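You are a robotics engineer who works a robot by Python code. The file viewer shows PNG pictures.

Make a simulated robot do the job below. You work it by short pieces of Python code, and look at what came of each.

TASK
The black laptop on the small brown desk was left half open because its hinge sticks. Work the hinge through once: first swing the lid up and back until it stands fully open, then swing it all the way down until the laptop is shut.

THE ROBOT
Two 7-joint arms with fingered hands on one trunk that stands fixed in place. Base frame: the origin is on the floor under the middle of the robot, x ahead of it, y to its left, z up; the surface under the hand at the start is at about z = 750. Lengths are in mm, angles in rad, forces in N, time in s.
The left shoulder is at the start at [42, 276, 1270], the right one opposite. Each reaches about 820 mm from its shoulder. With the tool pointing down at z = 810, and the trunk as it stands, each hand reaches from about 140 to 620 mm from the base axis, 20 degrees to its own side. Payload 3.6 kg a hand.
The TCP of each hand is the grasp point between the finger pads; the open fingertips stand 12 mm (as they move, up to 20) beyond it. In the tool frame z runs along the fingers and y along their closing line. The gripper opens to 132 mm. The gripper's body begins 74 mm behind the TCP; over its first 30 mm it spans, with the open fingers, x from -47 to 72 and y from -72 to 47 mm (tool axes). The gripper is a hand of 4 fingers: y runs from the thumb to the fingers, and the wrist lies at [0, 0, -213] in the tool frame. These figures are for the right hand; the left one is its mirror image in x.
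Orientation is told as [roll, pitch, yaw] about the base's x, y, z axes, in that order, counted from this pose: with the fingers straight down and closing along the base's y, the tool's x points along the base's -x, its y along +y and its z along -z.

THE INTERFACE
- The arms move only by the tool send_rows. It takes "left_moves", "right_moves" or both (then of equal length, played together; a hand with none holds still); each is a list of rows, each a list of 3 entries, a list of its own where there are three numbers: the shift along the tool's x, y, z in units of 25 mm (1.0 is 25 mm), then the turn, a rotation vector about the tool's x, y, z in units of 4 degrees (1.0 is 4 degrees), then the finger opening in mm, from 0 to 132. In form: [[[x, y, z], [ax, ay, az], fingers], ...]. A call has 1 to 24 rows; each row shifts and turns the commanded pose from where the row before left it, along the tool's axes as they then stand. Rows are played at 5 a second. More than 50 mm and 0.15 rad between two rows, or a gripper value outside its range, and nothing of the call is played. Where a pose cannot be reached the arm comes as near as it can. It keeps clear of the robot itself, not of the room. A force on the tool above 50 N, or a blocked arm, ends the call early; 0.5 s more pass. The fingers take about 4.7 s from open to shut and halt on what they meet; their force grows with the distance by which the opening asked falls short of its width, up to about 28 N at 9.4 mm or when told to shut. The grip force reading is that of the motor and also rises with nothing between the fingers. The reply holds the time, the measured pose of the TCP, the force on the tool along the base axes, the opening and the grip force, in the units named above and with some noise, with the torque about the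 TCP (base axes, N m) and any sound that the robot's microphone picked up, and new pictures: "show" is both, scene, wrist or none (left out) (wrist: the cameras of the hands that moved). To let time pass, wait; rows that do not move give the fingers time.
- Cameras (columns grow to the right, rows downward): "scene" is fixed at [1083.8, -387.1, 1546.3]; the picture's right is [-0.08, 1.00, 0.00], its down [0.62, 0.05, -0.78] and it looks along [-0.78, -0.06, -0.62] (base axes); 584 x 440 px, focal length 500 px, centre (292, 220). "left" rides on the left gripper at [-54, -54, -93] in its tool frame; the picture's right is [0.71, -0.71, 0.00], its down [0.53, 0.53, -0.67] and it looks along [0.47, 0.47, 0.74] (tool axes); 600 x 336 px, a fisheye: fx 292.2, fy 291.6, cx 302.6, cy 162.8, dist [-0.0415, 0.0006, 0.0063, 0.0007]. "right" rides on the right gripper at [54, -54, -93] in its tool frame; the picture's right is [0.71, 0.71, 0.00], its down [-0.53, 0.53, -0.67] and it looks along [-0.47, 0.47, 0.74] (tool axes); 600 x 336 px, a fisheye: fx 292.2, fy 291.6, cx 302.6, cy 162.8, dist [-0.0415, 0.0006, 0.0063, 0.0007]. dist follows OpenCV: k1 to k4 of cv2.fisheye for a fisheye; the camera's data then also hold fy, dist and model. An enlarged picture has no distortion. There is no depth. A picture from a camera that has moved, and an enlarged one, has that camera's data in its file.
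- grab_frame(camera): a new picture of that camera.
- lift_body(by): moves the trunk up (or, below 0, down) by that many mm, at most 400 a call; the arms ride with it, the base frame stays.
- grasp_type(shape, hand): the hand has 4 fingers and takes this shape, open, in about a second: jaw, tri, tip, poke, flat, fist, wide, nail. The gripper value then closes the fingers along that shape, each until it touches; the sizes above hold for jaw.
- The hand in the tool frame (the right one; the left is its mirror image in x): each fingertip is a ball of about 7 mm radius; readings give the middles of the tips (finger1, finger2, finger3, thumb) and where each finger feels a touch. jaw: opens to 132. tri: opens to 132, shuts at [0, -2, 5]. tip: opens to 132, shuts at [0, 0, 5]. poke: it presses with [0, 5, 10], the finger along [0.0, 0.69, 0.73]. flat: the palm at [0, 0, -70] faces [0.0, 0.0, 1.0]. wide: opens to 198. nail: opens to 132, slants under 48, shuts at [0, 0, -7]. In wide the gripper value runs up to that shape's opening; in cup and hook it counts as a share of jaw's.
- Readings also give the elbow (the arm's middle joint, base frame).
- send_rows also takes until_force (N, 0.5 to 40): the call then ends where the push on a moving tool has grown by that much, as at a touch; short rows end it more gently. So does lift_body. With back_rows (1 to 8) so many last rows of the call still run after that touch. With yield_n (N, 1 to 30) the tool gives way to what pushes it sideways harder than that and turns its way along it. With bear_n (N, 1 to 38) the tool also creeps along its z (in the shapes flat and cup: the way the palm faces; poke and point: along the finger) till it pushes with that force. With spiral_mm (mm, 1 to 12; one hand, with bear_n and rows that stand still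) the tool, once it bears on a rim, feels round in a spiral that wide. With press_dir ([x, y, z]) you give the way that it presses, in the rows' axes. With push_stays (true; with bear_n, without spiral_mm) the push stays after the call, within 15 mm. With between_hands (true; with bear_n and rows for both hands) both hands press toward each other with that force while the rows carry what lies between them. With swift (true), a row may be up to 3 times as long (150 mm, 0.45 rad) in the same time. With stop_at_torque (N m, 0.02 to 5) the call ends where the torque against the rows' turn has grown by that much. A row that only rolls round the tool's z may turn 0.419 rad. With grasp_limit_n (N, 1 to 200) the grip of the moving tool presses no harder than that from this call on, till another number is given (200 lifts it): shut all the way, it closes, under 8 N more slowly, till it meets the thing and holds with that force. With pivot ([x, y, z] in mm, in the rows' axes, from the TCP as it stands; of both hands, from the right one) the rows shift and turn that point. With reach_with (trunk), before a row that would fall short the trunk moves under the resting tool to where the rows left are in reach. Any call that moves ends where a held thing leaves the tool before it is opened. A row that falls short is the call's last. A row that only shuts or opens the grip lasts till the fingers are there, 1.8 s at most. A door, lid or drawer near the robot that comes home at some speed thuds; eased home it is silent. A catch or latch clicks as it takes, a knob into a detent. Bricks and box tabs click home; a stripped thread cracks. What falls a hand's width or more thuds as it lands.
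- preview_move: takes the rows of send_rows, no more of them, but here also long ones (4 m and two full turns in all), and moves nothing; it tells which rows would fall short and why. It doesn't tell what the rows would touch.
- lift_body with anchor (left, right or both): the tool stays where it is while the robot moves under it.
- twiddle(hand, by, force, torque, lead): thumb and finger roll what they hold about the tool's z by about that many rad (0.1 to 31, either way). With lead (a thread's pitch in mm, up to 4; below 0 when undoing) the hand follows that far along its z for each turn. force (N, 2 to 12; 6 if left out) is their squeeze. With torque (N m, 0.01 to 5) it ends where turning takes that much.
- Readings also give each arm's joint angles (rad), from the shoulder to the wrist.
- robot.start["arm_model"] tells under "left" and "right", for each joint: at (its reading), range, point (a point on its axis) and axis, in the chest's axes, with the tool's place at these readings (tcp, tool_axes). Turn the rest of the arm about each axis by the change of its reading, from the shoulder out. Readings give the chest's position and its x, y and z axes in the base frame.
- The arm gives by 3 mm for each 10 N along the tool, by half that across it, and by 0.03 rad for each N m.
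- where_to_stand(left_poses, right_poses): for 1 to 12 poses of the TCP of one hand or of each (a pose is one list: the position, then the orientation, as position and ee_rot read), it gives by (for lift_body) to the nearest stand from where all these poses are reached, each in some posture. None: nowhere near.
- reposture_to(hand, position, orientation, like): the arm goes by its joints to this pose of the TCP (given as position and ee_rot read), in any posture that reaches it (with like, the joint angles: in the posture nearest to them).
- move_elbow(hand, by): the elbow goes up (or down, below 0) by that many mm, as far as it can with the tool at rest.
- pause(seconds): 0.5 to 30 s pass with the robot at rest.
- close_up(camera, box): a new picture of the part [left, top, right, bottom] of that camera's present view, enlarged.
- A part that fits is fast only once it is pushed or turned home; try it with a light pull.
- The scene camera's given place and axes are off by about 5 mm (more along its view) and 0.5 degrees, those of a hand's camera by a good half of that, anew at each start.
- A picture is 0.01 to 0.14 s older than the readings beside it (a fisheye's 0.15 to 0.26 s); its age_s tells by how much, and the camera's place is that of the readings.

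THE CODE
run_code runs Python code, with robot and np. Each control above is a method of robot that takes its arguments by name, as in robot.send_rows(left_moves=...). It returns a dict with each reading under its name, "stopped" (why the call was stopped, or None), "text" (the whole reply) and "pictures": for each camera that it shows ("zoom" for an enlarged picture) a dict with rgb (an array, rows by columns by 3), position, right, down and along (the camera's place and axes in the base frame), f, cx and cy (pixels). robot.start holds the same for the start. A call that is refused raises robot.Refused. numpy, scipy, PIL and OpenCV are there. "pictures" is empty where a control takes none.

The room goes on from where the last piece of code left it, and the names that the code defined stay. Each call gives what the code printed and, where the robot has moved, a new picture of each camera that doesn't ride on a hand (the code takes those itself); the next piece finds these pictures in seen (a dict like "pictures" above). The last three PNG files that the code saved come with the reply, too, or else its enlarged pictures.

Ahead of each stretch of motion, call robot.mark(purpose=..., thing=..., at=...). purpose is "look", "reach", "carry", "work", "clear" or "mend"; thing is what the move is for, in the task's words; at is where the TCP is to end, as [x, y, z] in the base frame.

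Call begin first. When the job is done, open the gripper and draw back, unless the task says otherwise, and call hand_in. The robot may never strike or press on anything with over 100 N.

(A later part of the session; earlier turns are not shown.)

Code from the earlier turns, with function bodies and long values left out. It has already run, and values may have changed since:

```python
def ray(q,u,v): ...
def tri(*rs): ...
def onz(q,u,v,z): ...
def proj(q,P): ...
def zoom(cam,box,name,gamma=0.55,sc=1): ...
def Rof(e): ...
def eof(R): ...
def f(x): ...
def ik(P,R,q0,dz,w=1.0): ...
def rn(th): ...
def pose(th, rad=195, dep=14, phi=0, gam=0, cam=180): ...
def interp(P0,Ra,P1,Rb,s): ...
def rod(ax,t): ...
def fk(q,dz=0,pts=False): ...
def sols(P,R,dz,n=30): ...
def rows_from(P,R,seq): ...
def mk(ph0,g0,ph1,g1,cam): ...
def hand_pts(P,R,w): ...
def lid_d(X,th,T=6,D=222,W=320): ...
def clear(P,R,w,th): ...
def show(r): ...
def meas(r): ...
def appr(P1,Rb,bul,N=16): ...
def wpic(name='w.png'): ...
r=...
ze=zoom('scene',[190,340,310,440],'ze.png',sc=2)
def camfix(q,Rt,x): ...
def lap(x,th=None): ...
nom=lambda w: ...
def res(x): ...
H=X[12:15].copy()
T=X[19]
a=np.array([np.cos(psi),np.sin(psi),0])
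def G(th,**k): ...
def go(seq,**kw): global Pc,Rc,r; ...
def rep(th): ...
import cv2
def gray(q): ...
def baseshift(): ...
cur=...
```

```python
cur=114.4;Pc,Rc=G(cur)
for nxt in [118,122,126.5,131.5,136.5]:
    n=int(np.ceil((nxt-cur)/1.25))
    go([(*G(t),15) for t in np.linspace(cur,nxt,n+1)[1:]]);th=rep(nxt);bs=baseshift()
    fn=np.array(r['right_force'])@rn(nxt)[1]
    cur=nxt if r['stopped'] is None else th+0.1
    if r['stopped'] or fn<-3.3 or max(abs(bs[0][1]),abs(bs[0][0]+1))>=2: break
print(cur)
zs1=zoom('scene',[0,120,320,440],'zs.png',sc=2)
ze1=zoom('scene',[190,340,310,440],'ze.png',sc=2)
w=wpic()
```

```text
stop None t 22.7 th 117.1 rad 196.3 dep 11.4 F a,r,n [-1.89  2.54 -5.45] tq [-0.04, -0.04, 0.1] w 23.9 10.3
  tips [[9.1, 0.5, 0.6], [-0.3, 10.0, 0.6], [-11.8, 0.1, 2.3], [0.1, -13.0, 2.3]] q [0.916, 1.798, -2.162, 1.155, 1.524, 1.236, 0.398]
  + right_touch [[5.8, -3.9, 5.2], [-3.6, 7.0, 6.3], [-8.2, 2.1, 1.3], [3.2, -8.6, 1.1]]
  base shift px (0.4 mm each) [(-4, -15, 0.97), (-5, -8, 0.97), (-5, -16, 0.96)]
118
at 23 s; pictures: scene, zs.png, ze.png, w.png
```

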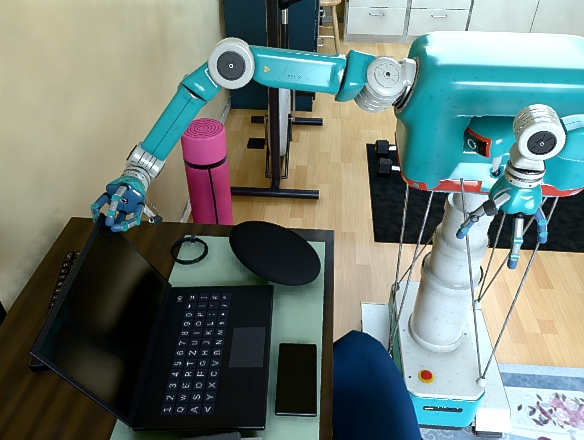

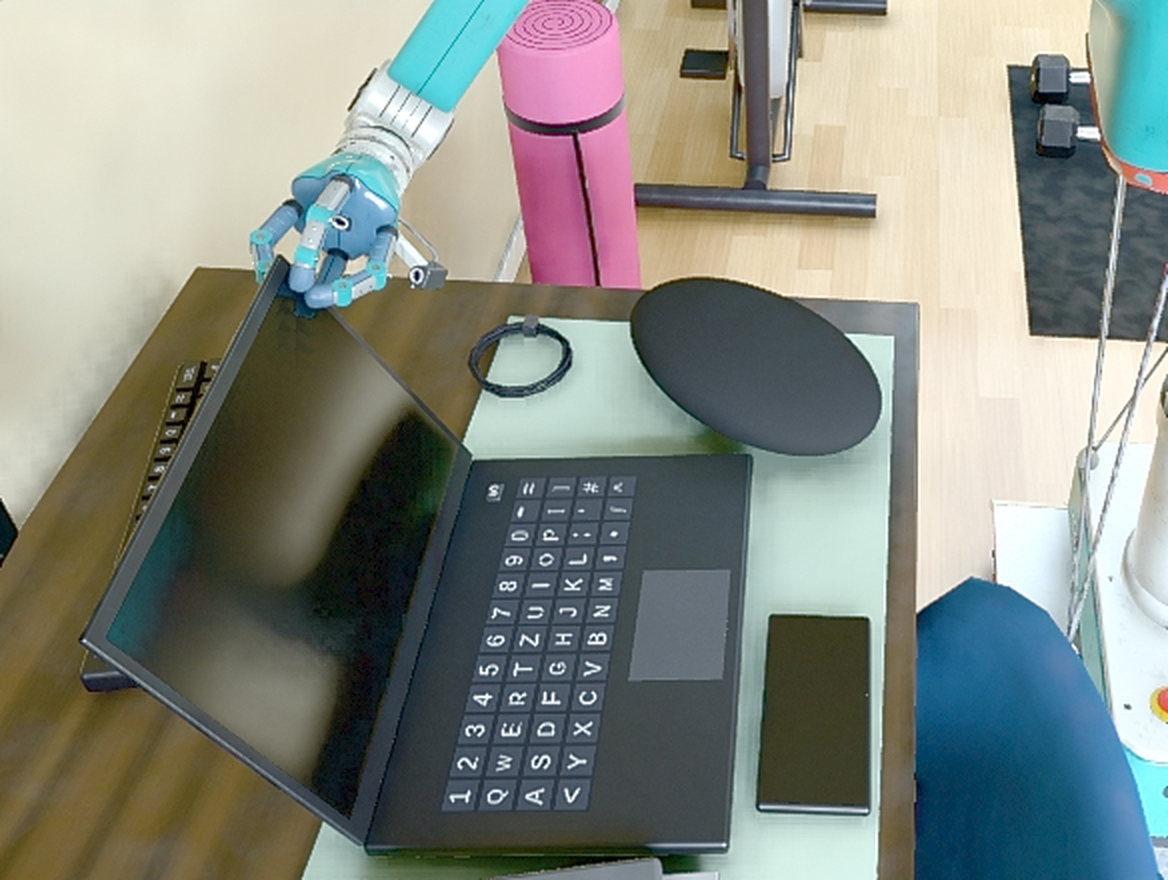

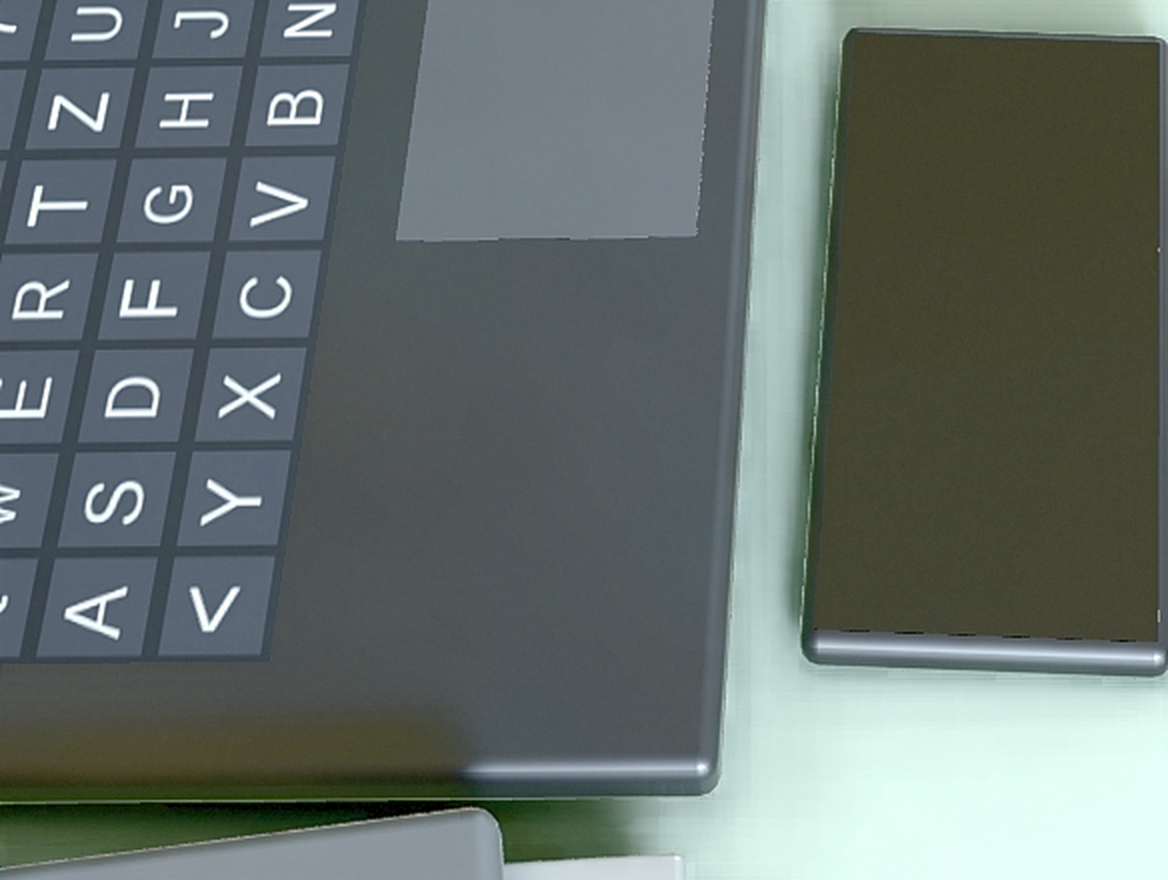

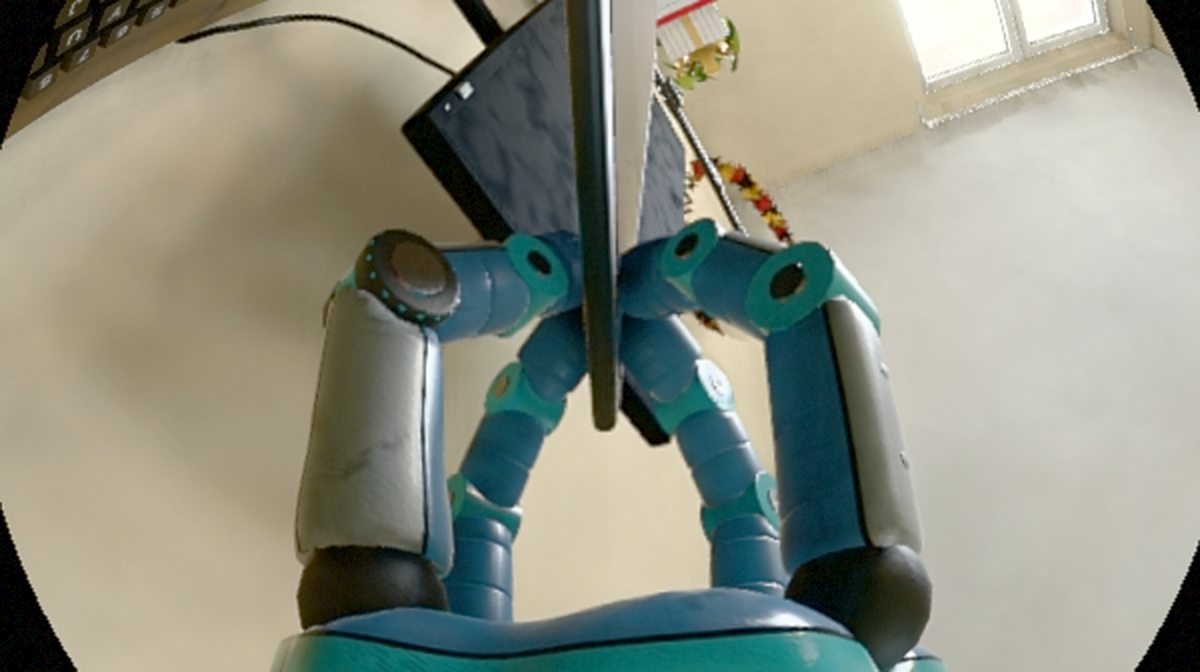

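```python
robot.mark(purpose='work',thing='laptop lid',at=G(114.7)[0].round().tolist())
go([(*G(t),g) for t,g in [(117.2,15),(116.4,15),(115.7,15),(115.1,15),(114.7,15),(114.7,34)]]);th=rep(114.7);baseshift()
zs1=zoom('scene',[0,120,320,440],'zs.png',sc=2)
w=wpic()
```

```text
stop None t 25.0 th 115.1 rad 194.3 dep 11.2 F a,r,n [ 0.21 -0.22  0.  ] tq [-0.01, -0.03, 0.0] w 33.5 0.1
  tips [[16.0, -0.5, 1.6], [0.3, 17.6, 2.3], [-17.5, 0.5, 3.5], [-0.4, -18.3, 1.7]] q [0.93, 1.827, -2.149, 1.204, 1.503, 1.222, 0.316]
  base shift px (0.4 mm each) [(-1, 0, 0.99), (-2, 1, 0.97), (-2, 0, 0.96)]
at 25 s; pictures: scene, zs.png, w.png
```

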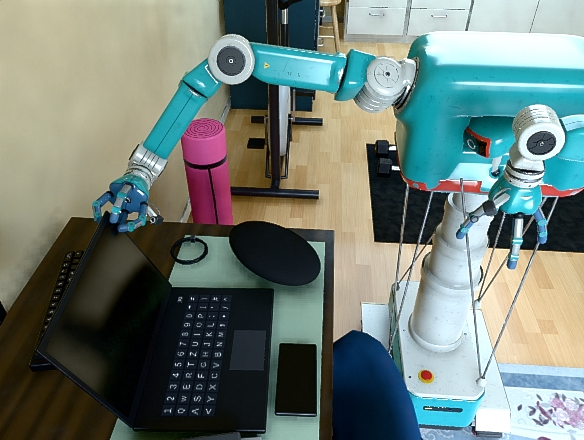

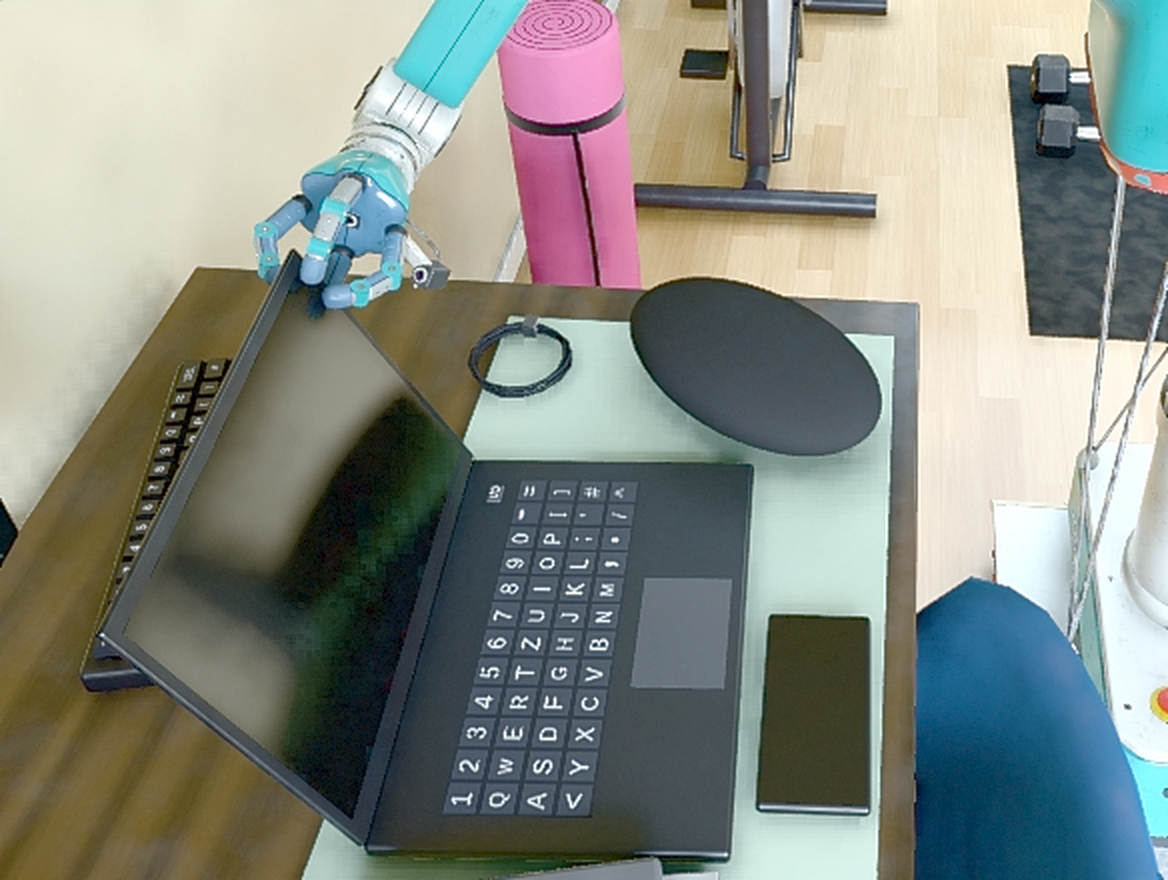

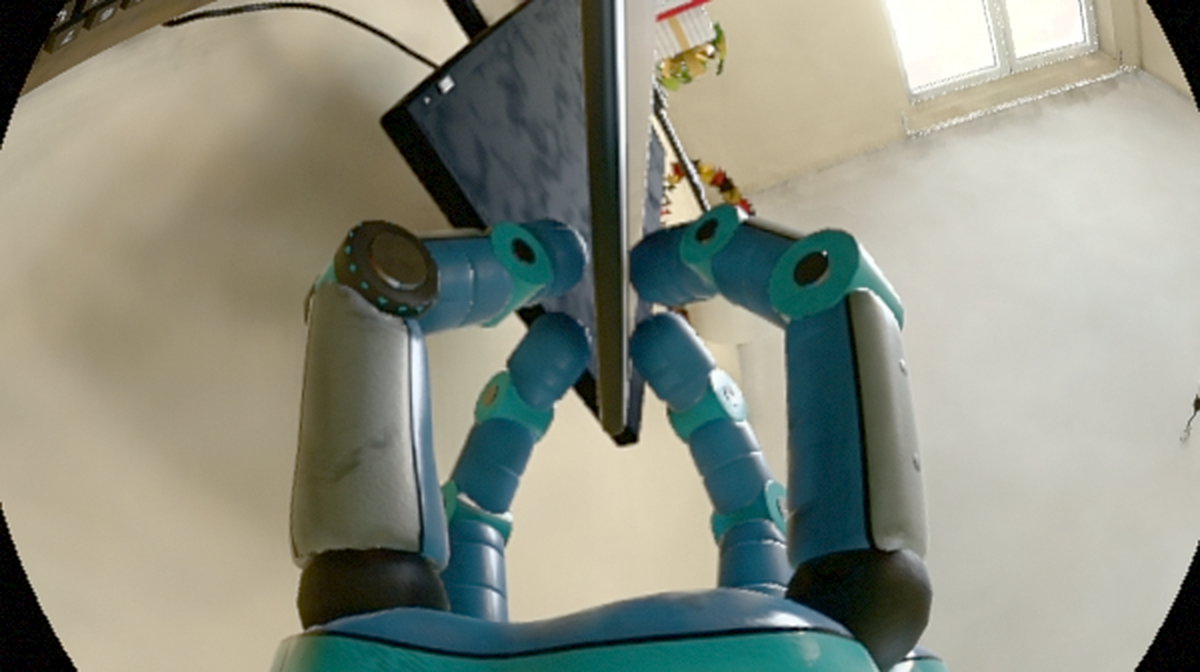

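```python
ths=[114.7,114.7,114,112.5,110]+list(np.linspace(106.5,47.5,16))+[44.7,43,42]
seq=[(*G(t),34) for t in ths]
print(clear(*G(42),34,43))
pv=robot.preview_move(right_moves=rows_from(Pc,Rc,seq))['text'];print(pv)
if pv.startswith('every'):
    robot.mark(purpose='work',thing='laptop lid',at=G(42)[0].round().tolist())
    go(seq);th=rep(42);baseshift()
    zs1=zoom('scene',[110,160,350,440],'zs.png',sc=2)
    w=wpic()
```

```text
(0.1, 46.9)
every row is in reach
right fingertips at the last pose, as now bent (base frame): [[355.0, -550.0, 888.0], [354.0, -533.0, 904.0], [361.0, -548.0, 922.0], [361.0, -567.0, 904.0]]
stop None t 30.3 th 42.7 rad 201.0 dep 13.7 F a,r,n [-0.05  0.21  1.43] tq [0.01, -0.04, 0.0] w 34.3 0.1
  tips [[24.2, -0.4, 5.0], [0.1, 23.3, 5.1], [-23.6, 0.2, 4.5], [-0.3, -24.0, 4.5]] q [0.962, 2.047, -2.037, 2.035, 1.428, 0.963, -1.529]
  + right_touch [None, None, [-20.8, 3.9, 7.5], [4.5, -20.0, 6.2]]
  base shift px (0.4 mm each) [(-1, 0, 1.0), (-1, 1, 0.99), (-2, 0, 0.97)]
at 30 s; pictures: scene, zs.png, w.png
```

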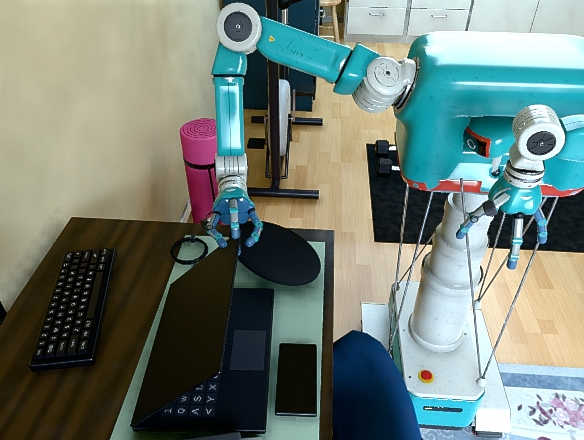

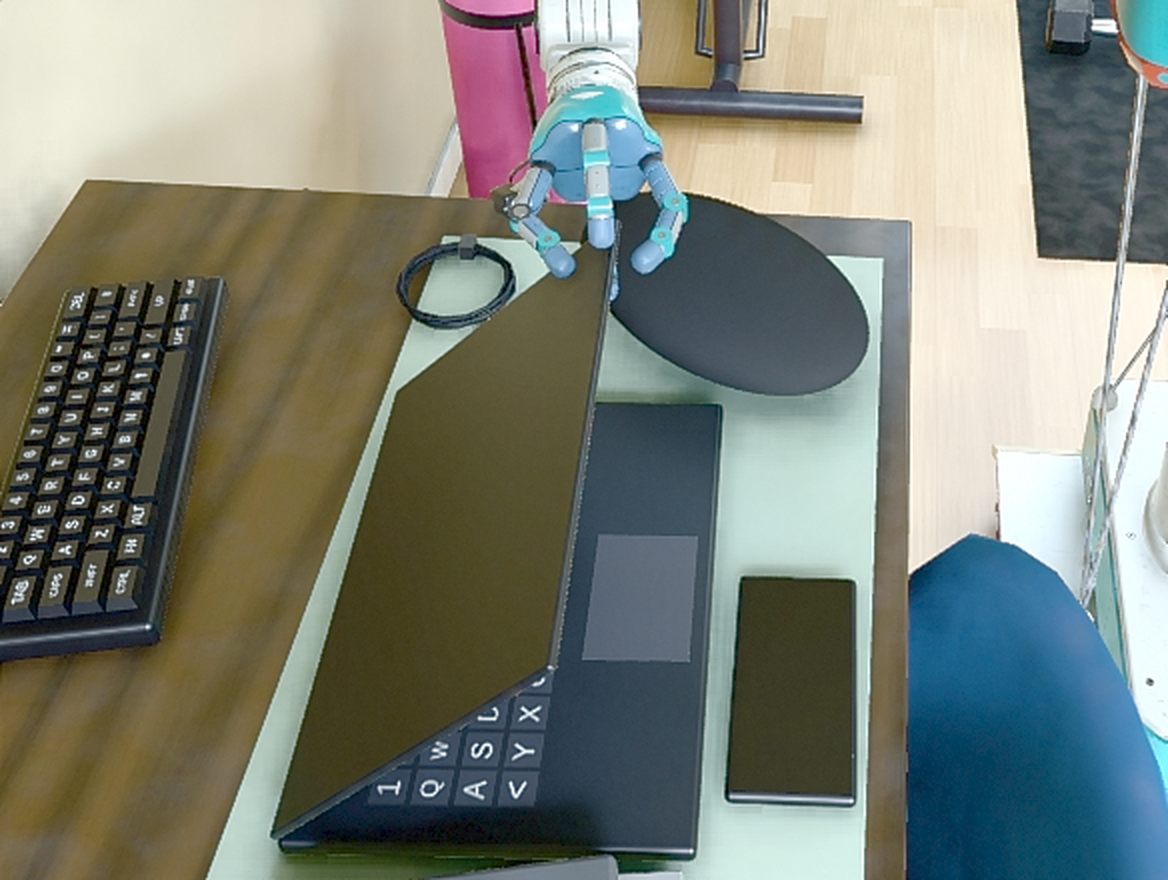

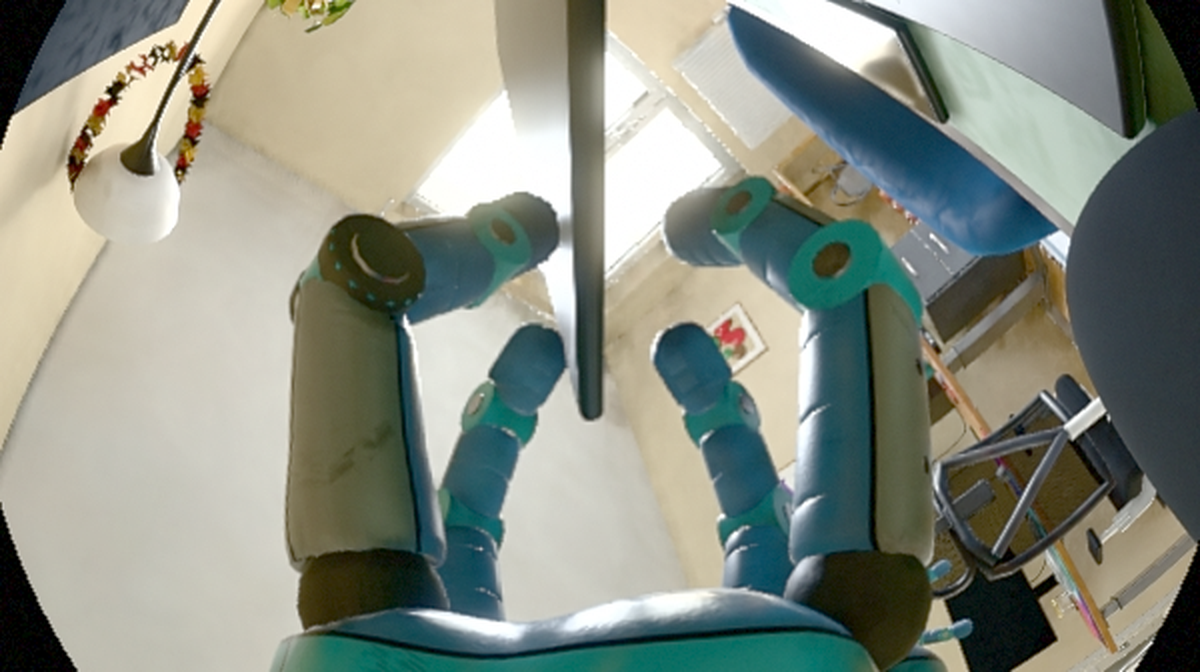

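```python
from scipy.interpolate import PchipInterpolator
def K(th,dep,hn,gam,tho=None,rad=196):
    rr,n=rn(th);R_=pose(th if tho is None else tho,gam=gam)[1]
    return H+rad*rr+dep*a+hn*n,R_
wp=[(7,-4,13.5,34),(-5,0,15,34),(-18,4,17,34),(-26,14,20,30),(-25,28,23.5,25),(-14,40,27,20),(4,46,31,15),(27,47,35,15),(52,44,39,15),(76,39,42.5,15),(95,33,45.5,15),(106,27,47.5,15)]
seqA=[(*K(45,d,h,g,tho=42,rad=198-2*(i+1)/len(wp)),w_) for i,(d,h,g,w_) in enumerate(wp)]
def Pz(th):
    s=1-max(th,0)/45
    return K(th,110,T+17,49+9*s,tho=42-40*s)
ths=[44.7,42.8]+list(np.linspace(40.3,8,13))+[5.7,4,3]
seqB=[(*Pz(t),15) for t in ths]
print([clear(x[0],x[1],x[2]+4,45) for x in seqA])
print([clear(x[0],x[1],15,t) for x,t in zip(seqB,ths)],clear(*Pz(0),15,0))
q=np.array(r['right_joint angles'])
for i,x in enumerate(seqA+seqB):
    q,e=ik(x[0],x[1],q,0)
    if i%3==2:print(q,round(e,1),fk(q,0,1)[2][[3,5]].round().ravel())
print(robot.preview_move(right_moves=rows_from(Pc,Rc,seqA+seqB[::2]+[(*Pz(-2),15)]))['text'])
```

```text
[(-2.3, 51.1), (1.5, 56.1), (7.3, 62.0), (18.4, 75.2), (19.0, 92.9), (16.7, 109.3), (18.8, 122.4), (20.0, 132.9), (17.2, 142.1), (12.4, 150.1), (6.7, 156.4), (0.8, 158.8)]
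[(-3.2, 157.6), (-3.2, 153.3), (-3.1, 147.3), (-3.0, 140.8), (-2.9, 134.2), (-2.8, 127.4), (-2.7, 120.6), (-2.6, 113.6), (-2.5, 106.6), (-2.4, 99.6), (-2.3, 92.3), (-2.3, 85.0), (-2.3, 77.8), (-2.3, 70.5), (-2.3, 63.4), (-2.3, 57.4), (-2.3, 52.9), (-2.3, 50.2)] (-2.3, 42.5)
[ 0.87  2.13 -1.98  2.    1.24  0.96 -1.39] 0.0 [   4. -567. 1212.  125. -616.  954.]
[ 0.77  2.19 -1.76  1.86  0.91  0.89 -0.96] 0.0 [  -1. -558. 1231.  146. -664. 1005.]
[ 0.73  2.05 -1.46  1.63  0.47  0.81 -0.44] 0.0 [  35. -572. 1207.  237. -687. 1035.]
[ 0.81  1.87 -1.34  1.44  0.07  0.84 -0.06] 0.0 [  76. -583. 1169.  313. -686. 1040.]
[ 0.83  1.86 -1.33  1.51 -0.06  0.76  0.  ] 0.0 [  78. -583. 1169.  323. -664. 1037.]
[ 0.84  1.87 -1.33  1.64 -0.24  0.6   0.08] 0.0 [  76. -582. 1171.  325. -630. 1032.]
[ 0.87  1.86 -1.35  1.75 -0.52  0.46  0.28] 0.0 [  80. -582. 1169.  328. -597. 1022.]
[ 0.92  1.82 -1.41  1.83 -0.97  0.36  0.64] 0.0 [  88. -583. 1164.  331. -566. 1007.]
[ 0.96  1.77 -1.46  1.89 -1.55  0.35  1.13] 0.0 [ 101. -583. 1154.  334. -536.  989.]
[ 0.93  1.73 -1.44  1.91 -1.86  0.4   1.4 ] 0.0 [ 110. -583. 1144.  336. -519.  976.]
every row is in reach
right fingertips at the last pose, as now bent (base frame): [[439.0, -506.0, 772.0], [438.0, -473.0, 775.0], [466.0, -472.0, 793.0], [468.0, -506.0, 790.0]]
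at 30 s; pictures: scene
```

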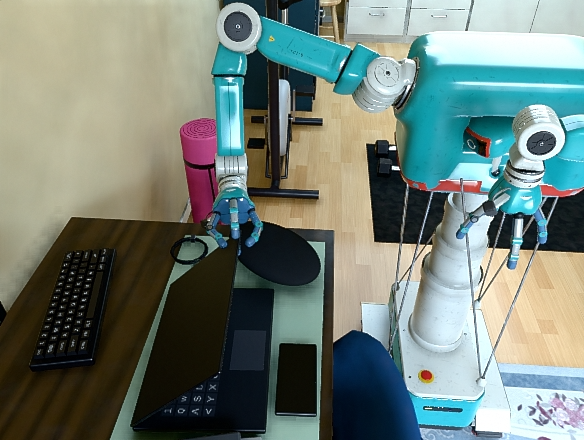

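```python
def Pz(th):
    s=1-max(th,0)/45;g=49+20*s
    return K(th,110,T+7+9.5*np.cos(np.radians(g))+5*np.sin(np.radians(g)),g,tho=42-41*s)
seqB=[(*Pz(t),15) for t in ths]
pv=robot.preview_move(right_moves=rows_from(Pc,Rc,seqA+seqB[::2]+[(*Pz(-2),15)]))['text'];print(pv)
if pv.startswith('every'):
    robot.mark(purpose='reach',thing='laptop lid',at=seqA[-1][0].round().tolist())
    go(seqA);rep(45);bs=baseshift()
    if r['stopped'] is None and np.linalg.norm(r['right_force'])<4 and abs(bs[0][0])<6:
        robot.mark(purpose='work',thing='laptop lid',at=Pz(0)[0].round().tolist())
        go(seqB);rep(3);print(r['right_position'],Pc)
    zs1=zoom('scene',[110,200,350,440],'zs.png',sc=2)
    ze1=zoom('scene',[190,340,310,440],'ze.png',sc=2)
    w=wpic()
```

```text
every row is in reach
right fingertips at the last pose, as now bent (base frame): [[437.0, -507.0, 773.0], [436.0, -474.0, 775.0], [467.0, -472.0, 787.0], [469.0, -506.0, 785.0]]
stop None t 33.9 th 52.9 rad 200.7 dep 105.7 F a,r,n [-1.02 -0.03  0.45] tq [0.0, 0.0, 0.05] w 15.4 0.0
  tips [[14.5, 0.1, 4.1], [-0.2, 14.4, 5.0], [-14.1, -0.1, 5.7], [0.4, -13.9, 4.4]] q [0.846, 1.866, -1.388, 1.44, 0.106, 0.859, -0.061]
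  base shift px (0.4 mm each) [(-1, 0, 1.0), (-1, 1, 0.99), (-2, 0, 0.98)]
stop None t 38.0 th 9.5 rad 203.4 dep 111.2 F a,r,n [-0.62 -0.32  0.92] tq [-0.02, 0.01, 0.03] w 15.4 0.1
  tips [[14.5, 0.1, 4.1], [-0.2, 14.4, 5.0], [-14.1, -0.1, 5.7], [0.4, -13.9, 4.4]] q [1.056, 1.681, -1.48, 1.838, -1.564, 0.623, 1.168]
  + right_touch [[12.9, 4.1, 13.4], None, None, None]
[450.9, -491.7, 801.4] [ 450.06 -497.28  795.48]
at 38 s; pictures: scene, zs.png, ze.png, w.png
```

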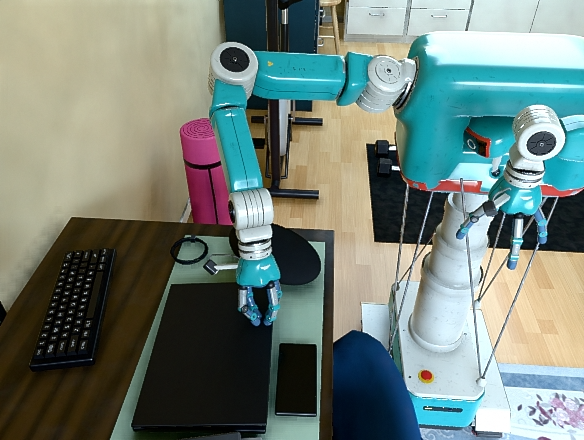

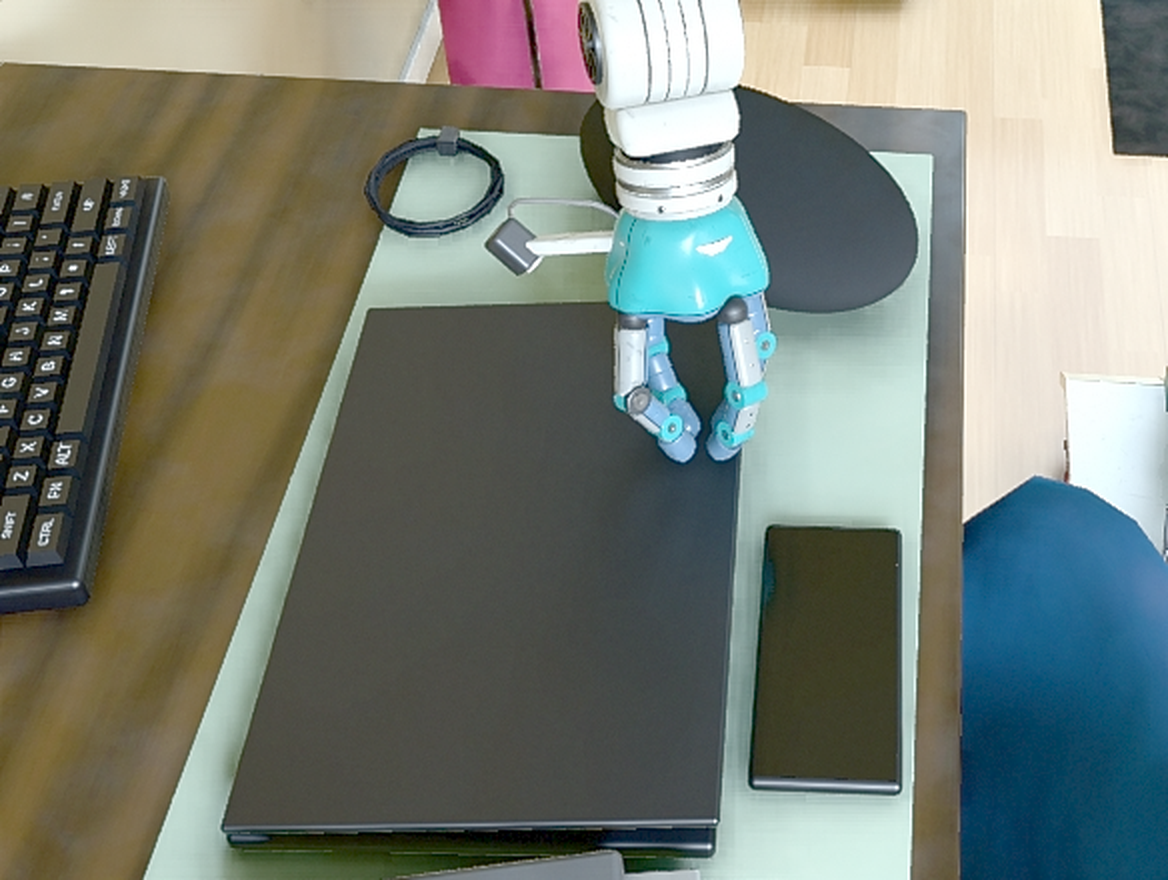

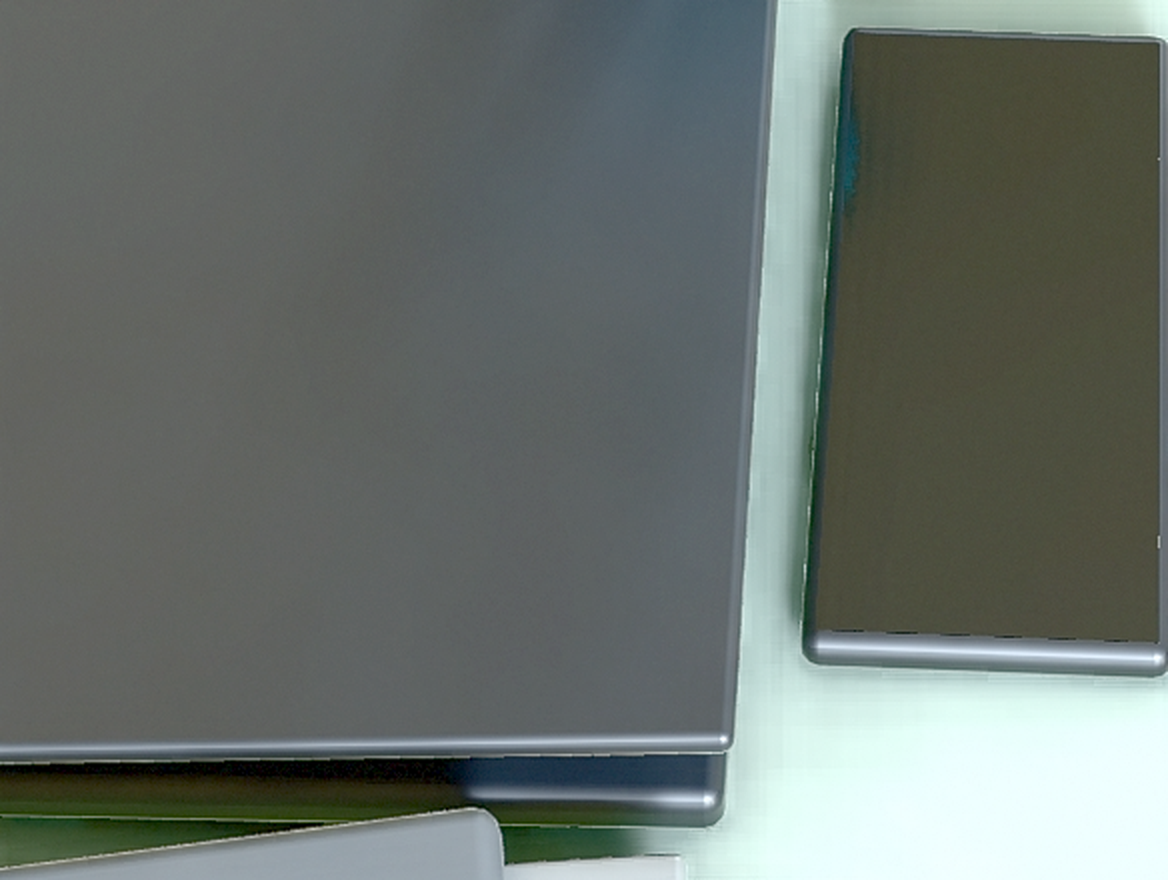

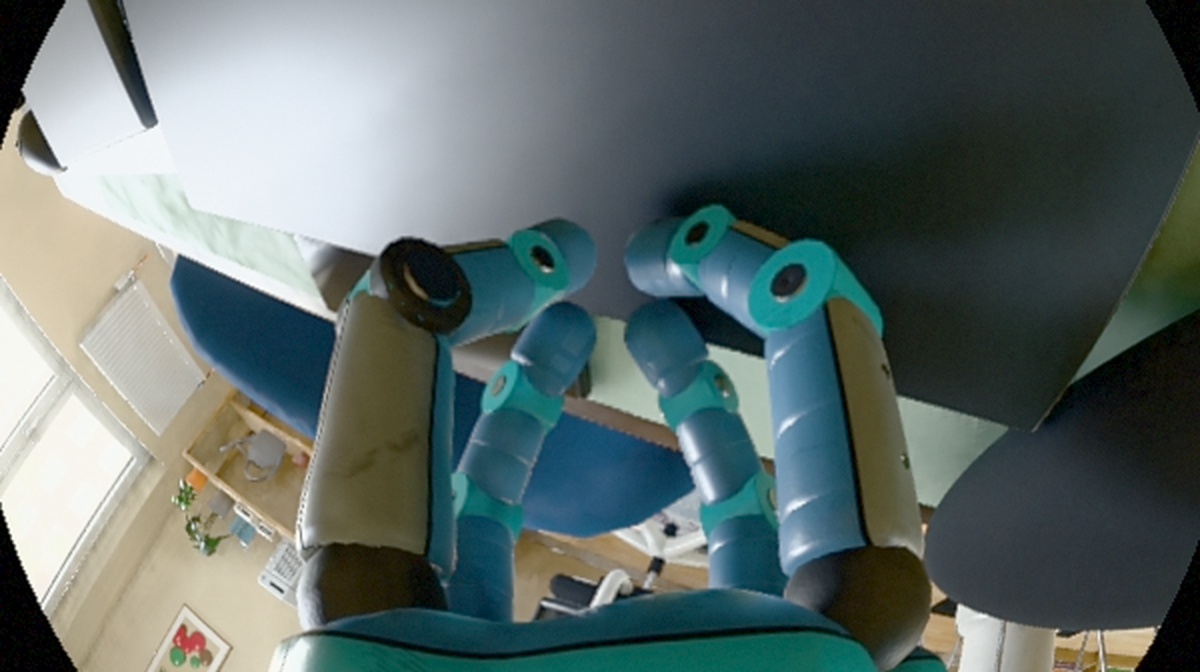

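```python
Pc,Rc=meas(r)
dz_=np.cumsum([2,3,3,2.5,2]+[1.2]*10)
robot.mark(purpose='work',thing='laptop lid',at=(Pc-[0,0,17]).round().tolist())
go([(Pc-np.array([0,0,d]),Rc,15) for d in dz_],until_force=6);rep(0);print(r['right_position'])
zs1=zoom('scene',[110,200,350,440],'zs.png',sc=2)
ze1=zoom('scene',[120,380,280,440],'ze.png',sc=2)
```

```text
stop stopped in row 9 (right hand): the force on the tool changed by as much as was asked; the commanded pose now lies on the row's line, as far along as the tool got t 40.3 th 6.0 rad 199.8 dep 110.8 F a,r,n [-1.   -0.04  2.1 ] tq [-0.02, 0.04, 0.0] w 15.5 0.0
  tips [[13.1, 0.0, 4.4], [-0.2, 14.4, 5.0], [-14.1, -0.1, 5.7], [0.4, -13.9, 4.4]] q [1.094, 1.66, -1.562, 1.817, -1.569, 0.578, 1.169]
  + right_touch [[11.5, 4.2, 12.0], None, None, None]
  + stopped in row 9 (right hand) the force on the tool changed by as much as was asked; the commanded pose now lies on the row's line, as far along as the tool got
[450.6, -493.5, 788.4]
at 40 s; pictures: scene, zs.png, ze.png
```

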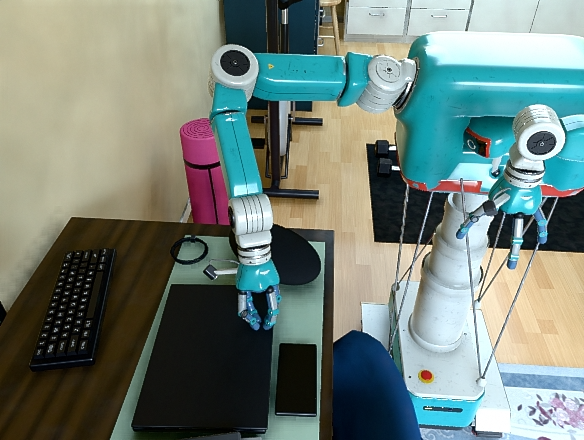

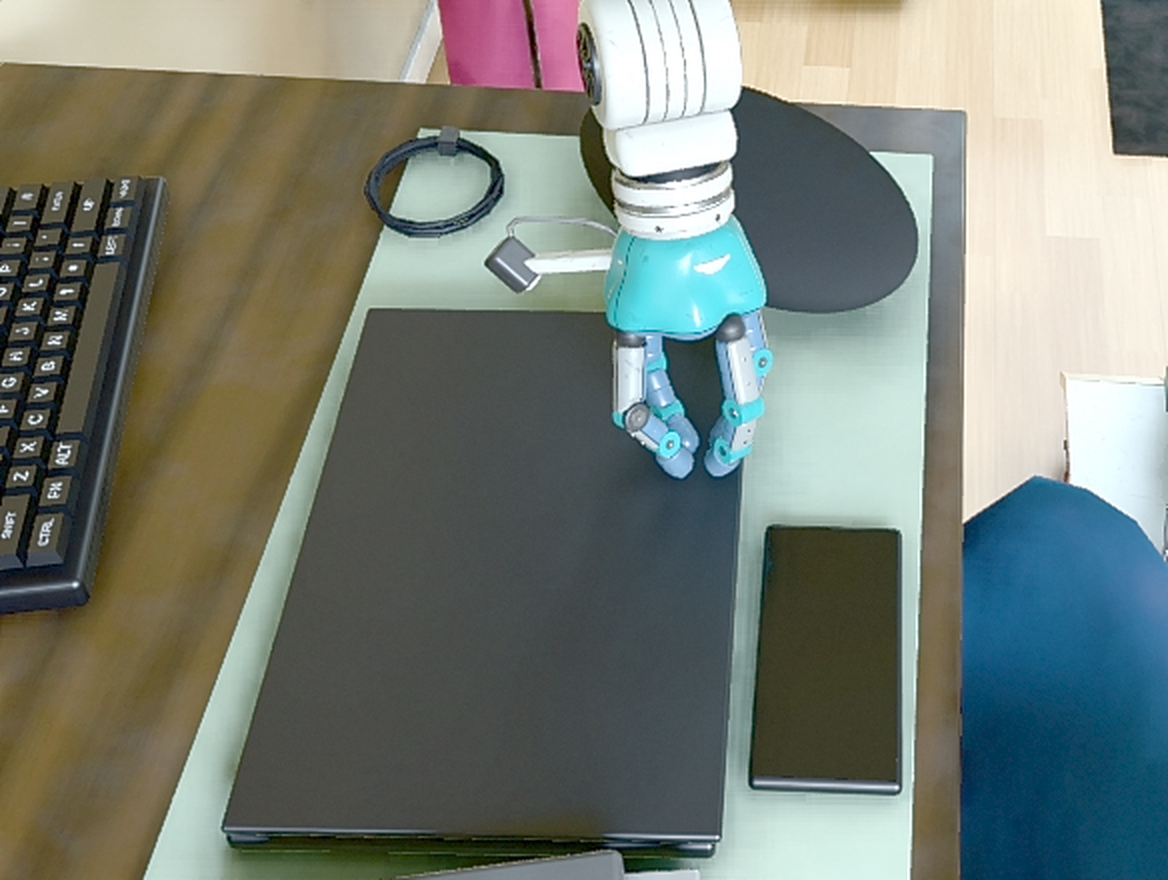

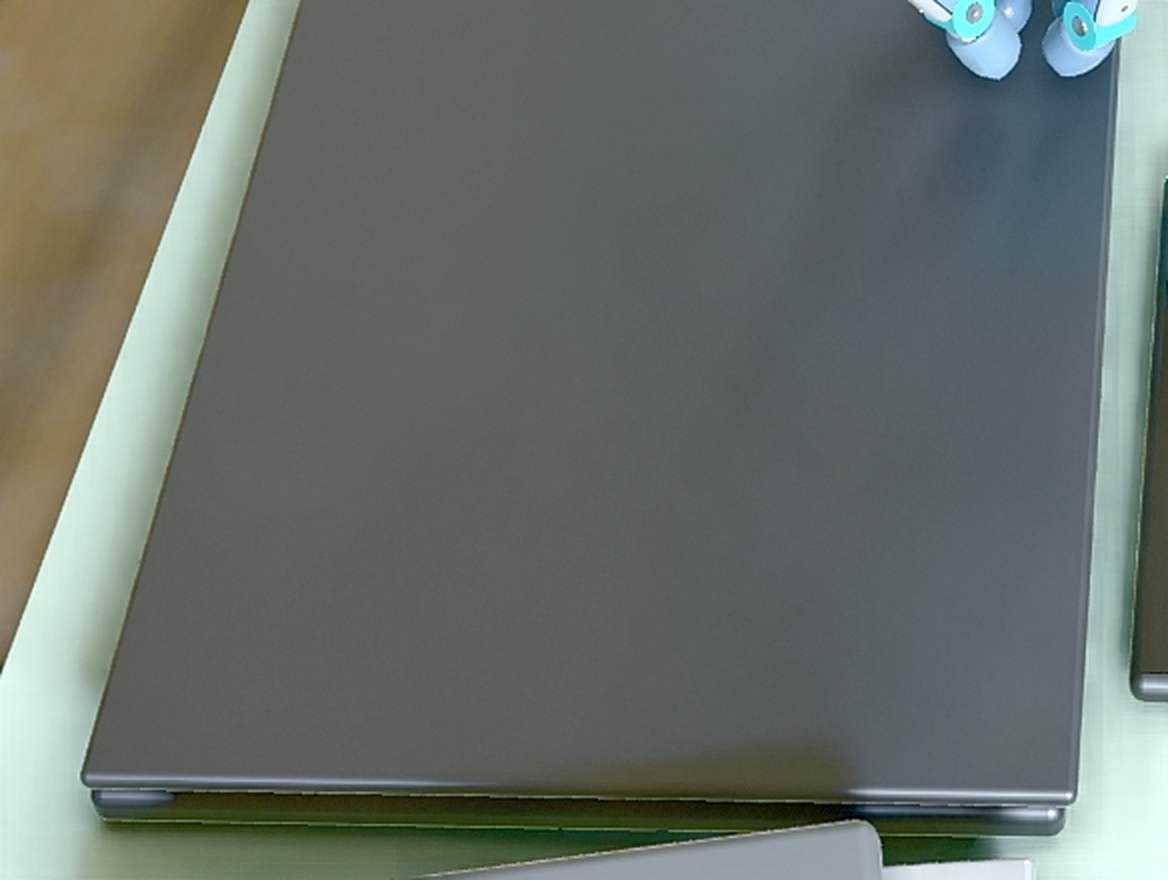

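```python
Pc,Rc=meas(r)
Pe=Pc+np.array([-15,0,160.])
robot.mark(purpose='clear',thing='laptop lid',at=Pe.round().tolist())
N=14;s_=np.linspace(1/N,1,N);s_=0.4*s_+0.6*(3*s_**2-2*s_**3)
seq=[(Pc+(Pe-Pc)*s,Rc,15 if i<1 else min(132,15+9*i)) for i,s in enumerate(s_)]
pv=robot.preview_move(right_moves=rows_from(Pc,Rc,seq))['text'];print(pv)
if pv.startswith('every'):
    go(seq);show(r)
zs1=zoom('scene',[0,200,350,440],'zs.png',sc=2)
ze1=zoom('scene',[120,380,280,440],'ze.png',sc=2)
```

```text
every row is in reach
right fingertips at the last pose, as now bent (base frame): [[430.0, -501.0, 939.0], [428.0, -482.0, 941.0], [447.0, -482.0, 948.0], [447.0, -501.0, 946.0]]
stopped None
clock 43.6
right_position [435.4, -492.8, 948.8]
right_ee_rot [-0.212, -0.344, 0.857]
right_force [-0.2, 0.3, 0.6]
right_ft_torque [-0.01, 0.0, -0.01]
right_gripper_width 127.4
right_finger_force 0.1
right_fingertips [[71.9, 0.7, 4.8], [1.2, 72.4, 5.5], [-73.1, 0.4, 4.7], [0.3, -71.8, 4.8]]
right_joint angles [1.283, 1.901, -1.342, 1.941, -1.328, 0.962, 1.072]
right_elbow [75.6, -579.1, 1192.8]
chest position [12.5, -0.9, 1092.9]
+ right joints allow a turn about the tool's z of [1.92, -4.014]
at 44 s; pictures: scene, zs.png, ze.png
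```

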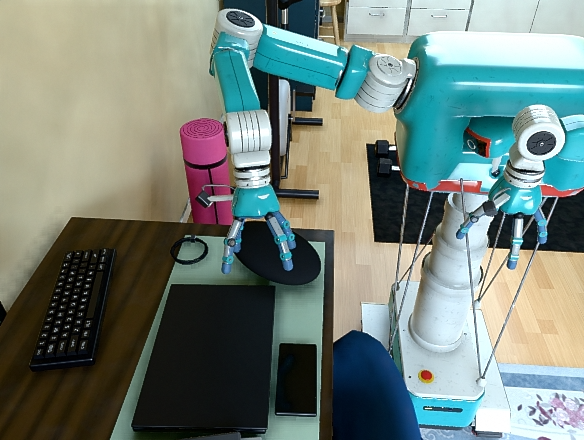

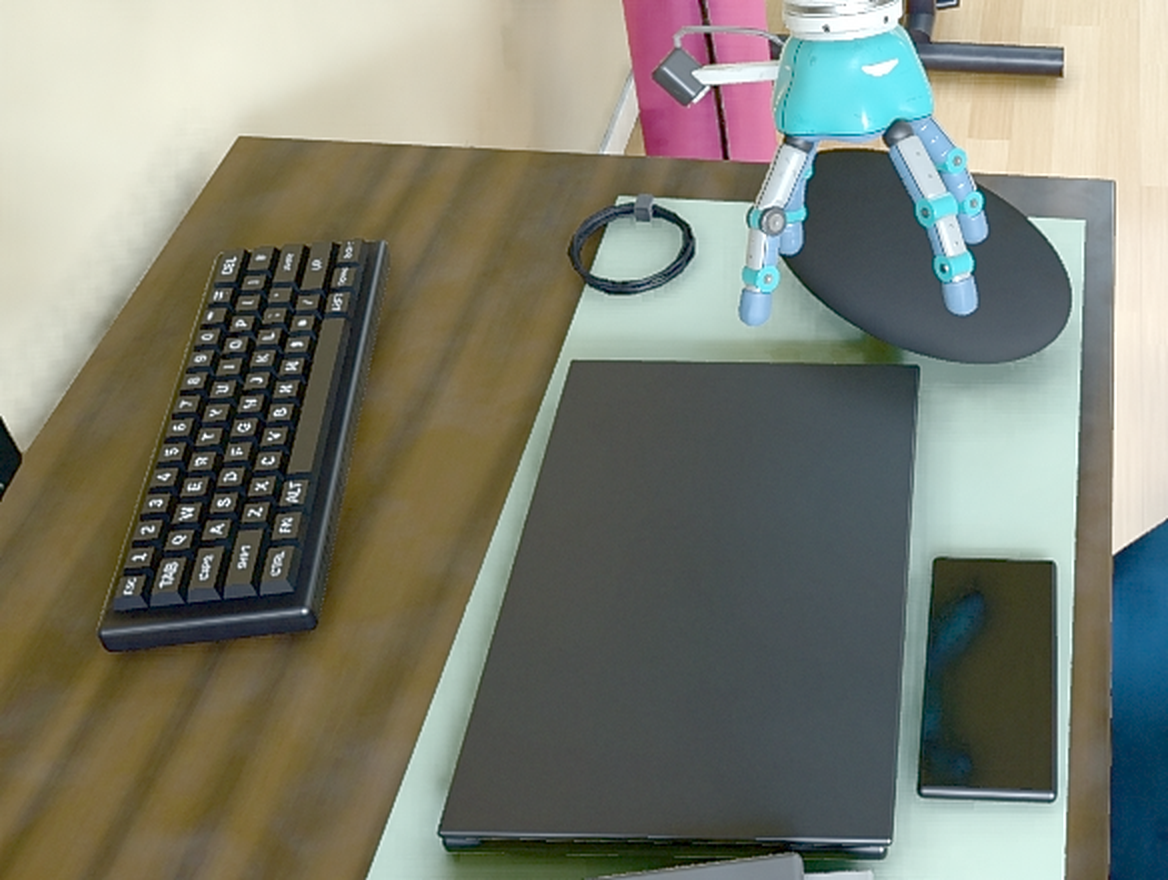

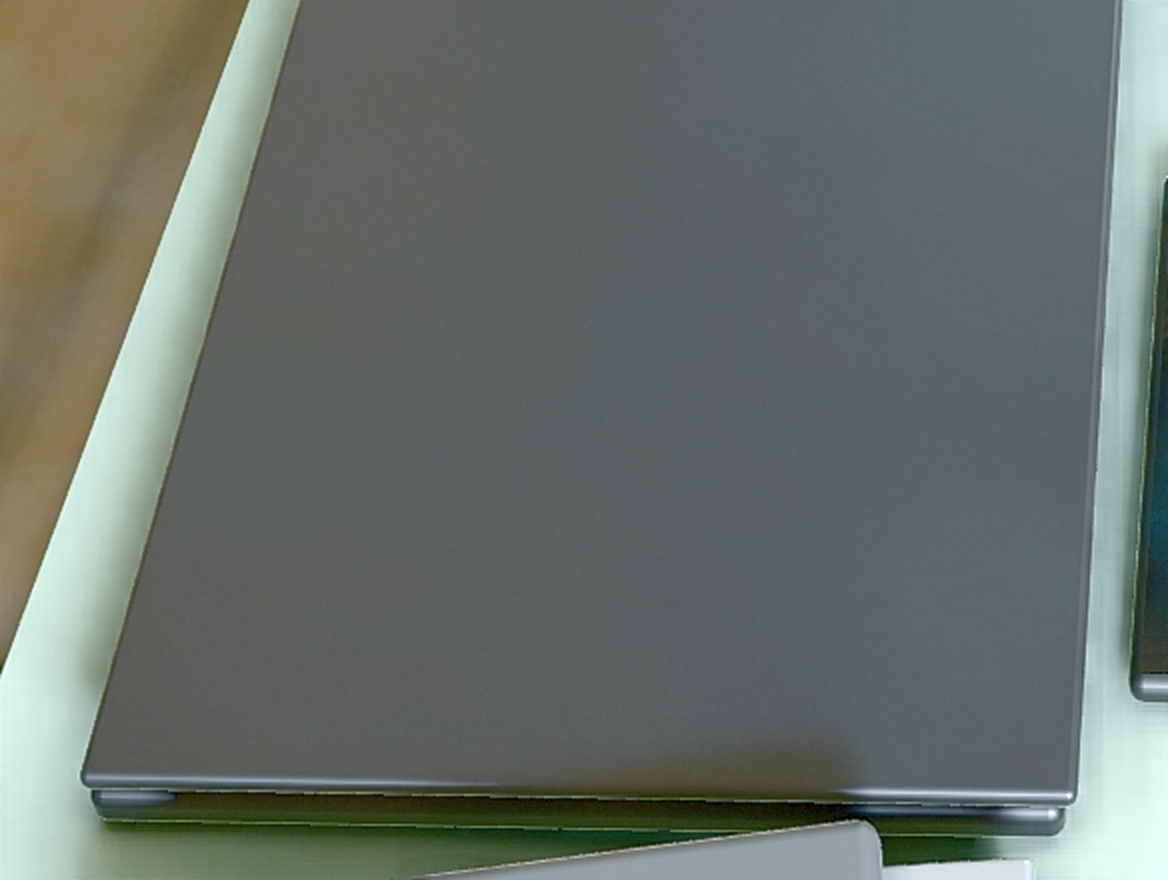

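Request:
hand_in()

```text
Handed in.
```

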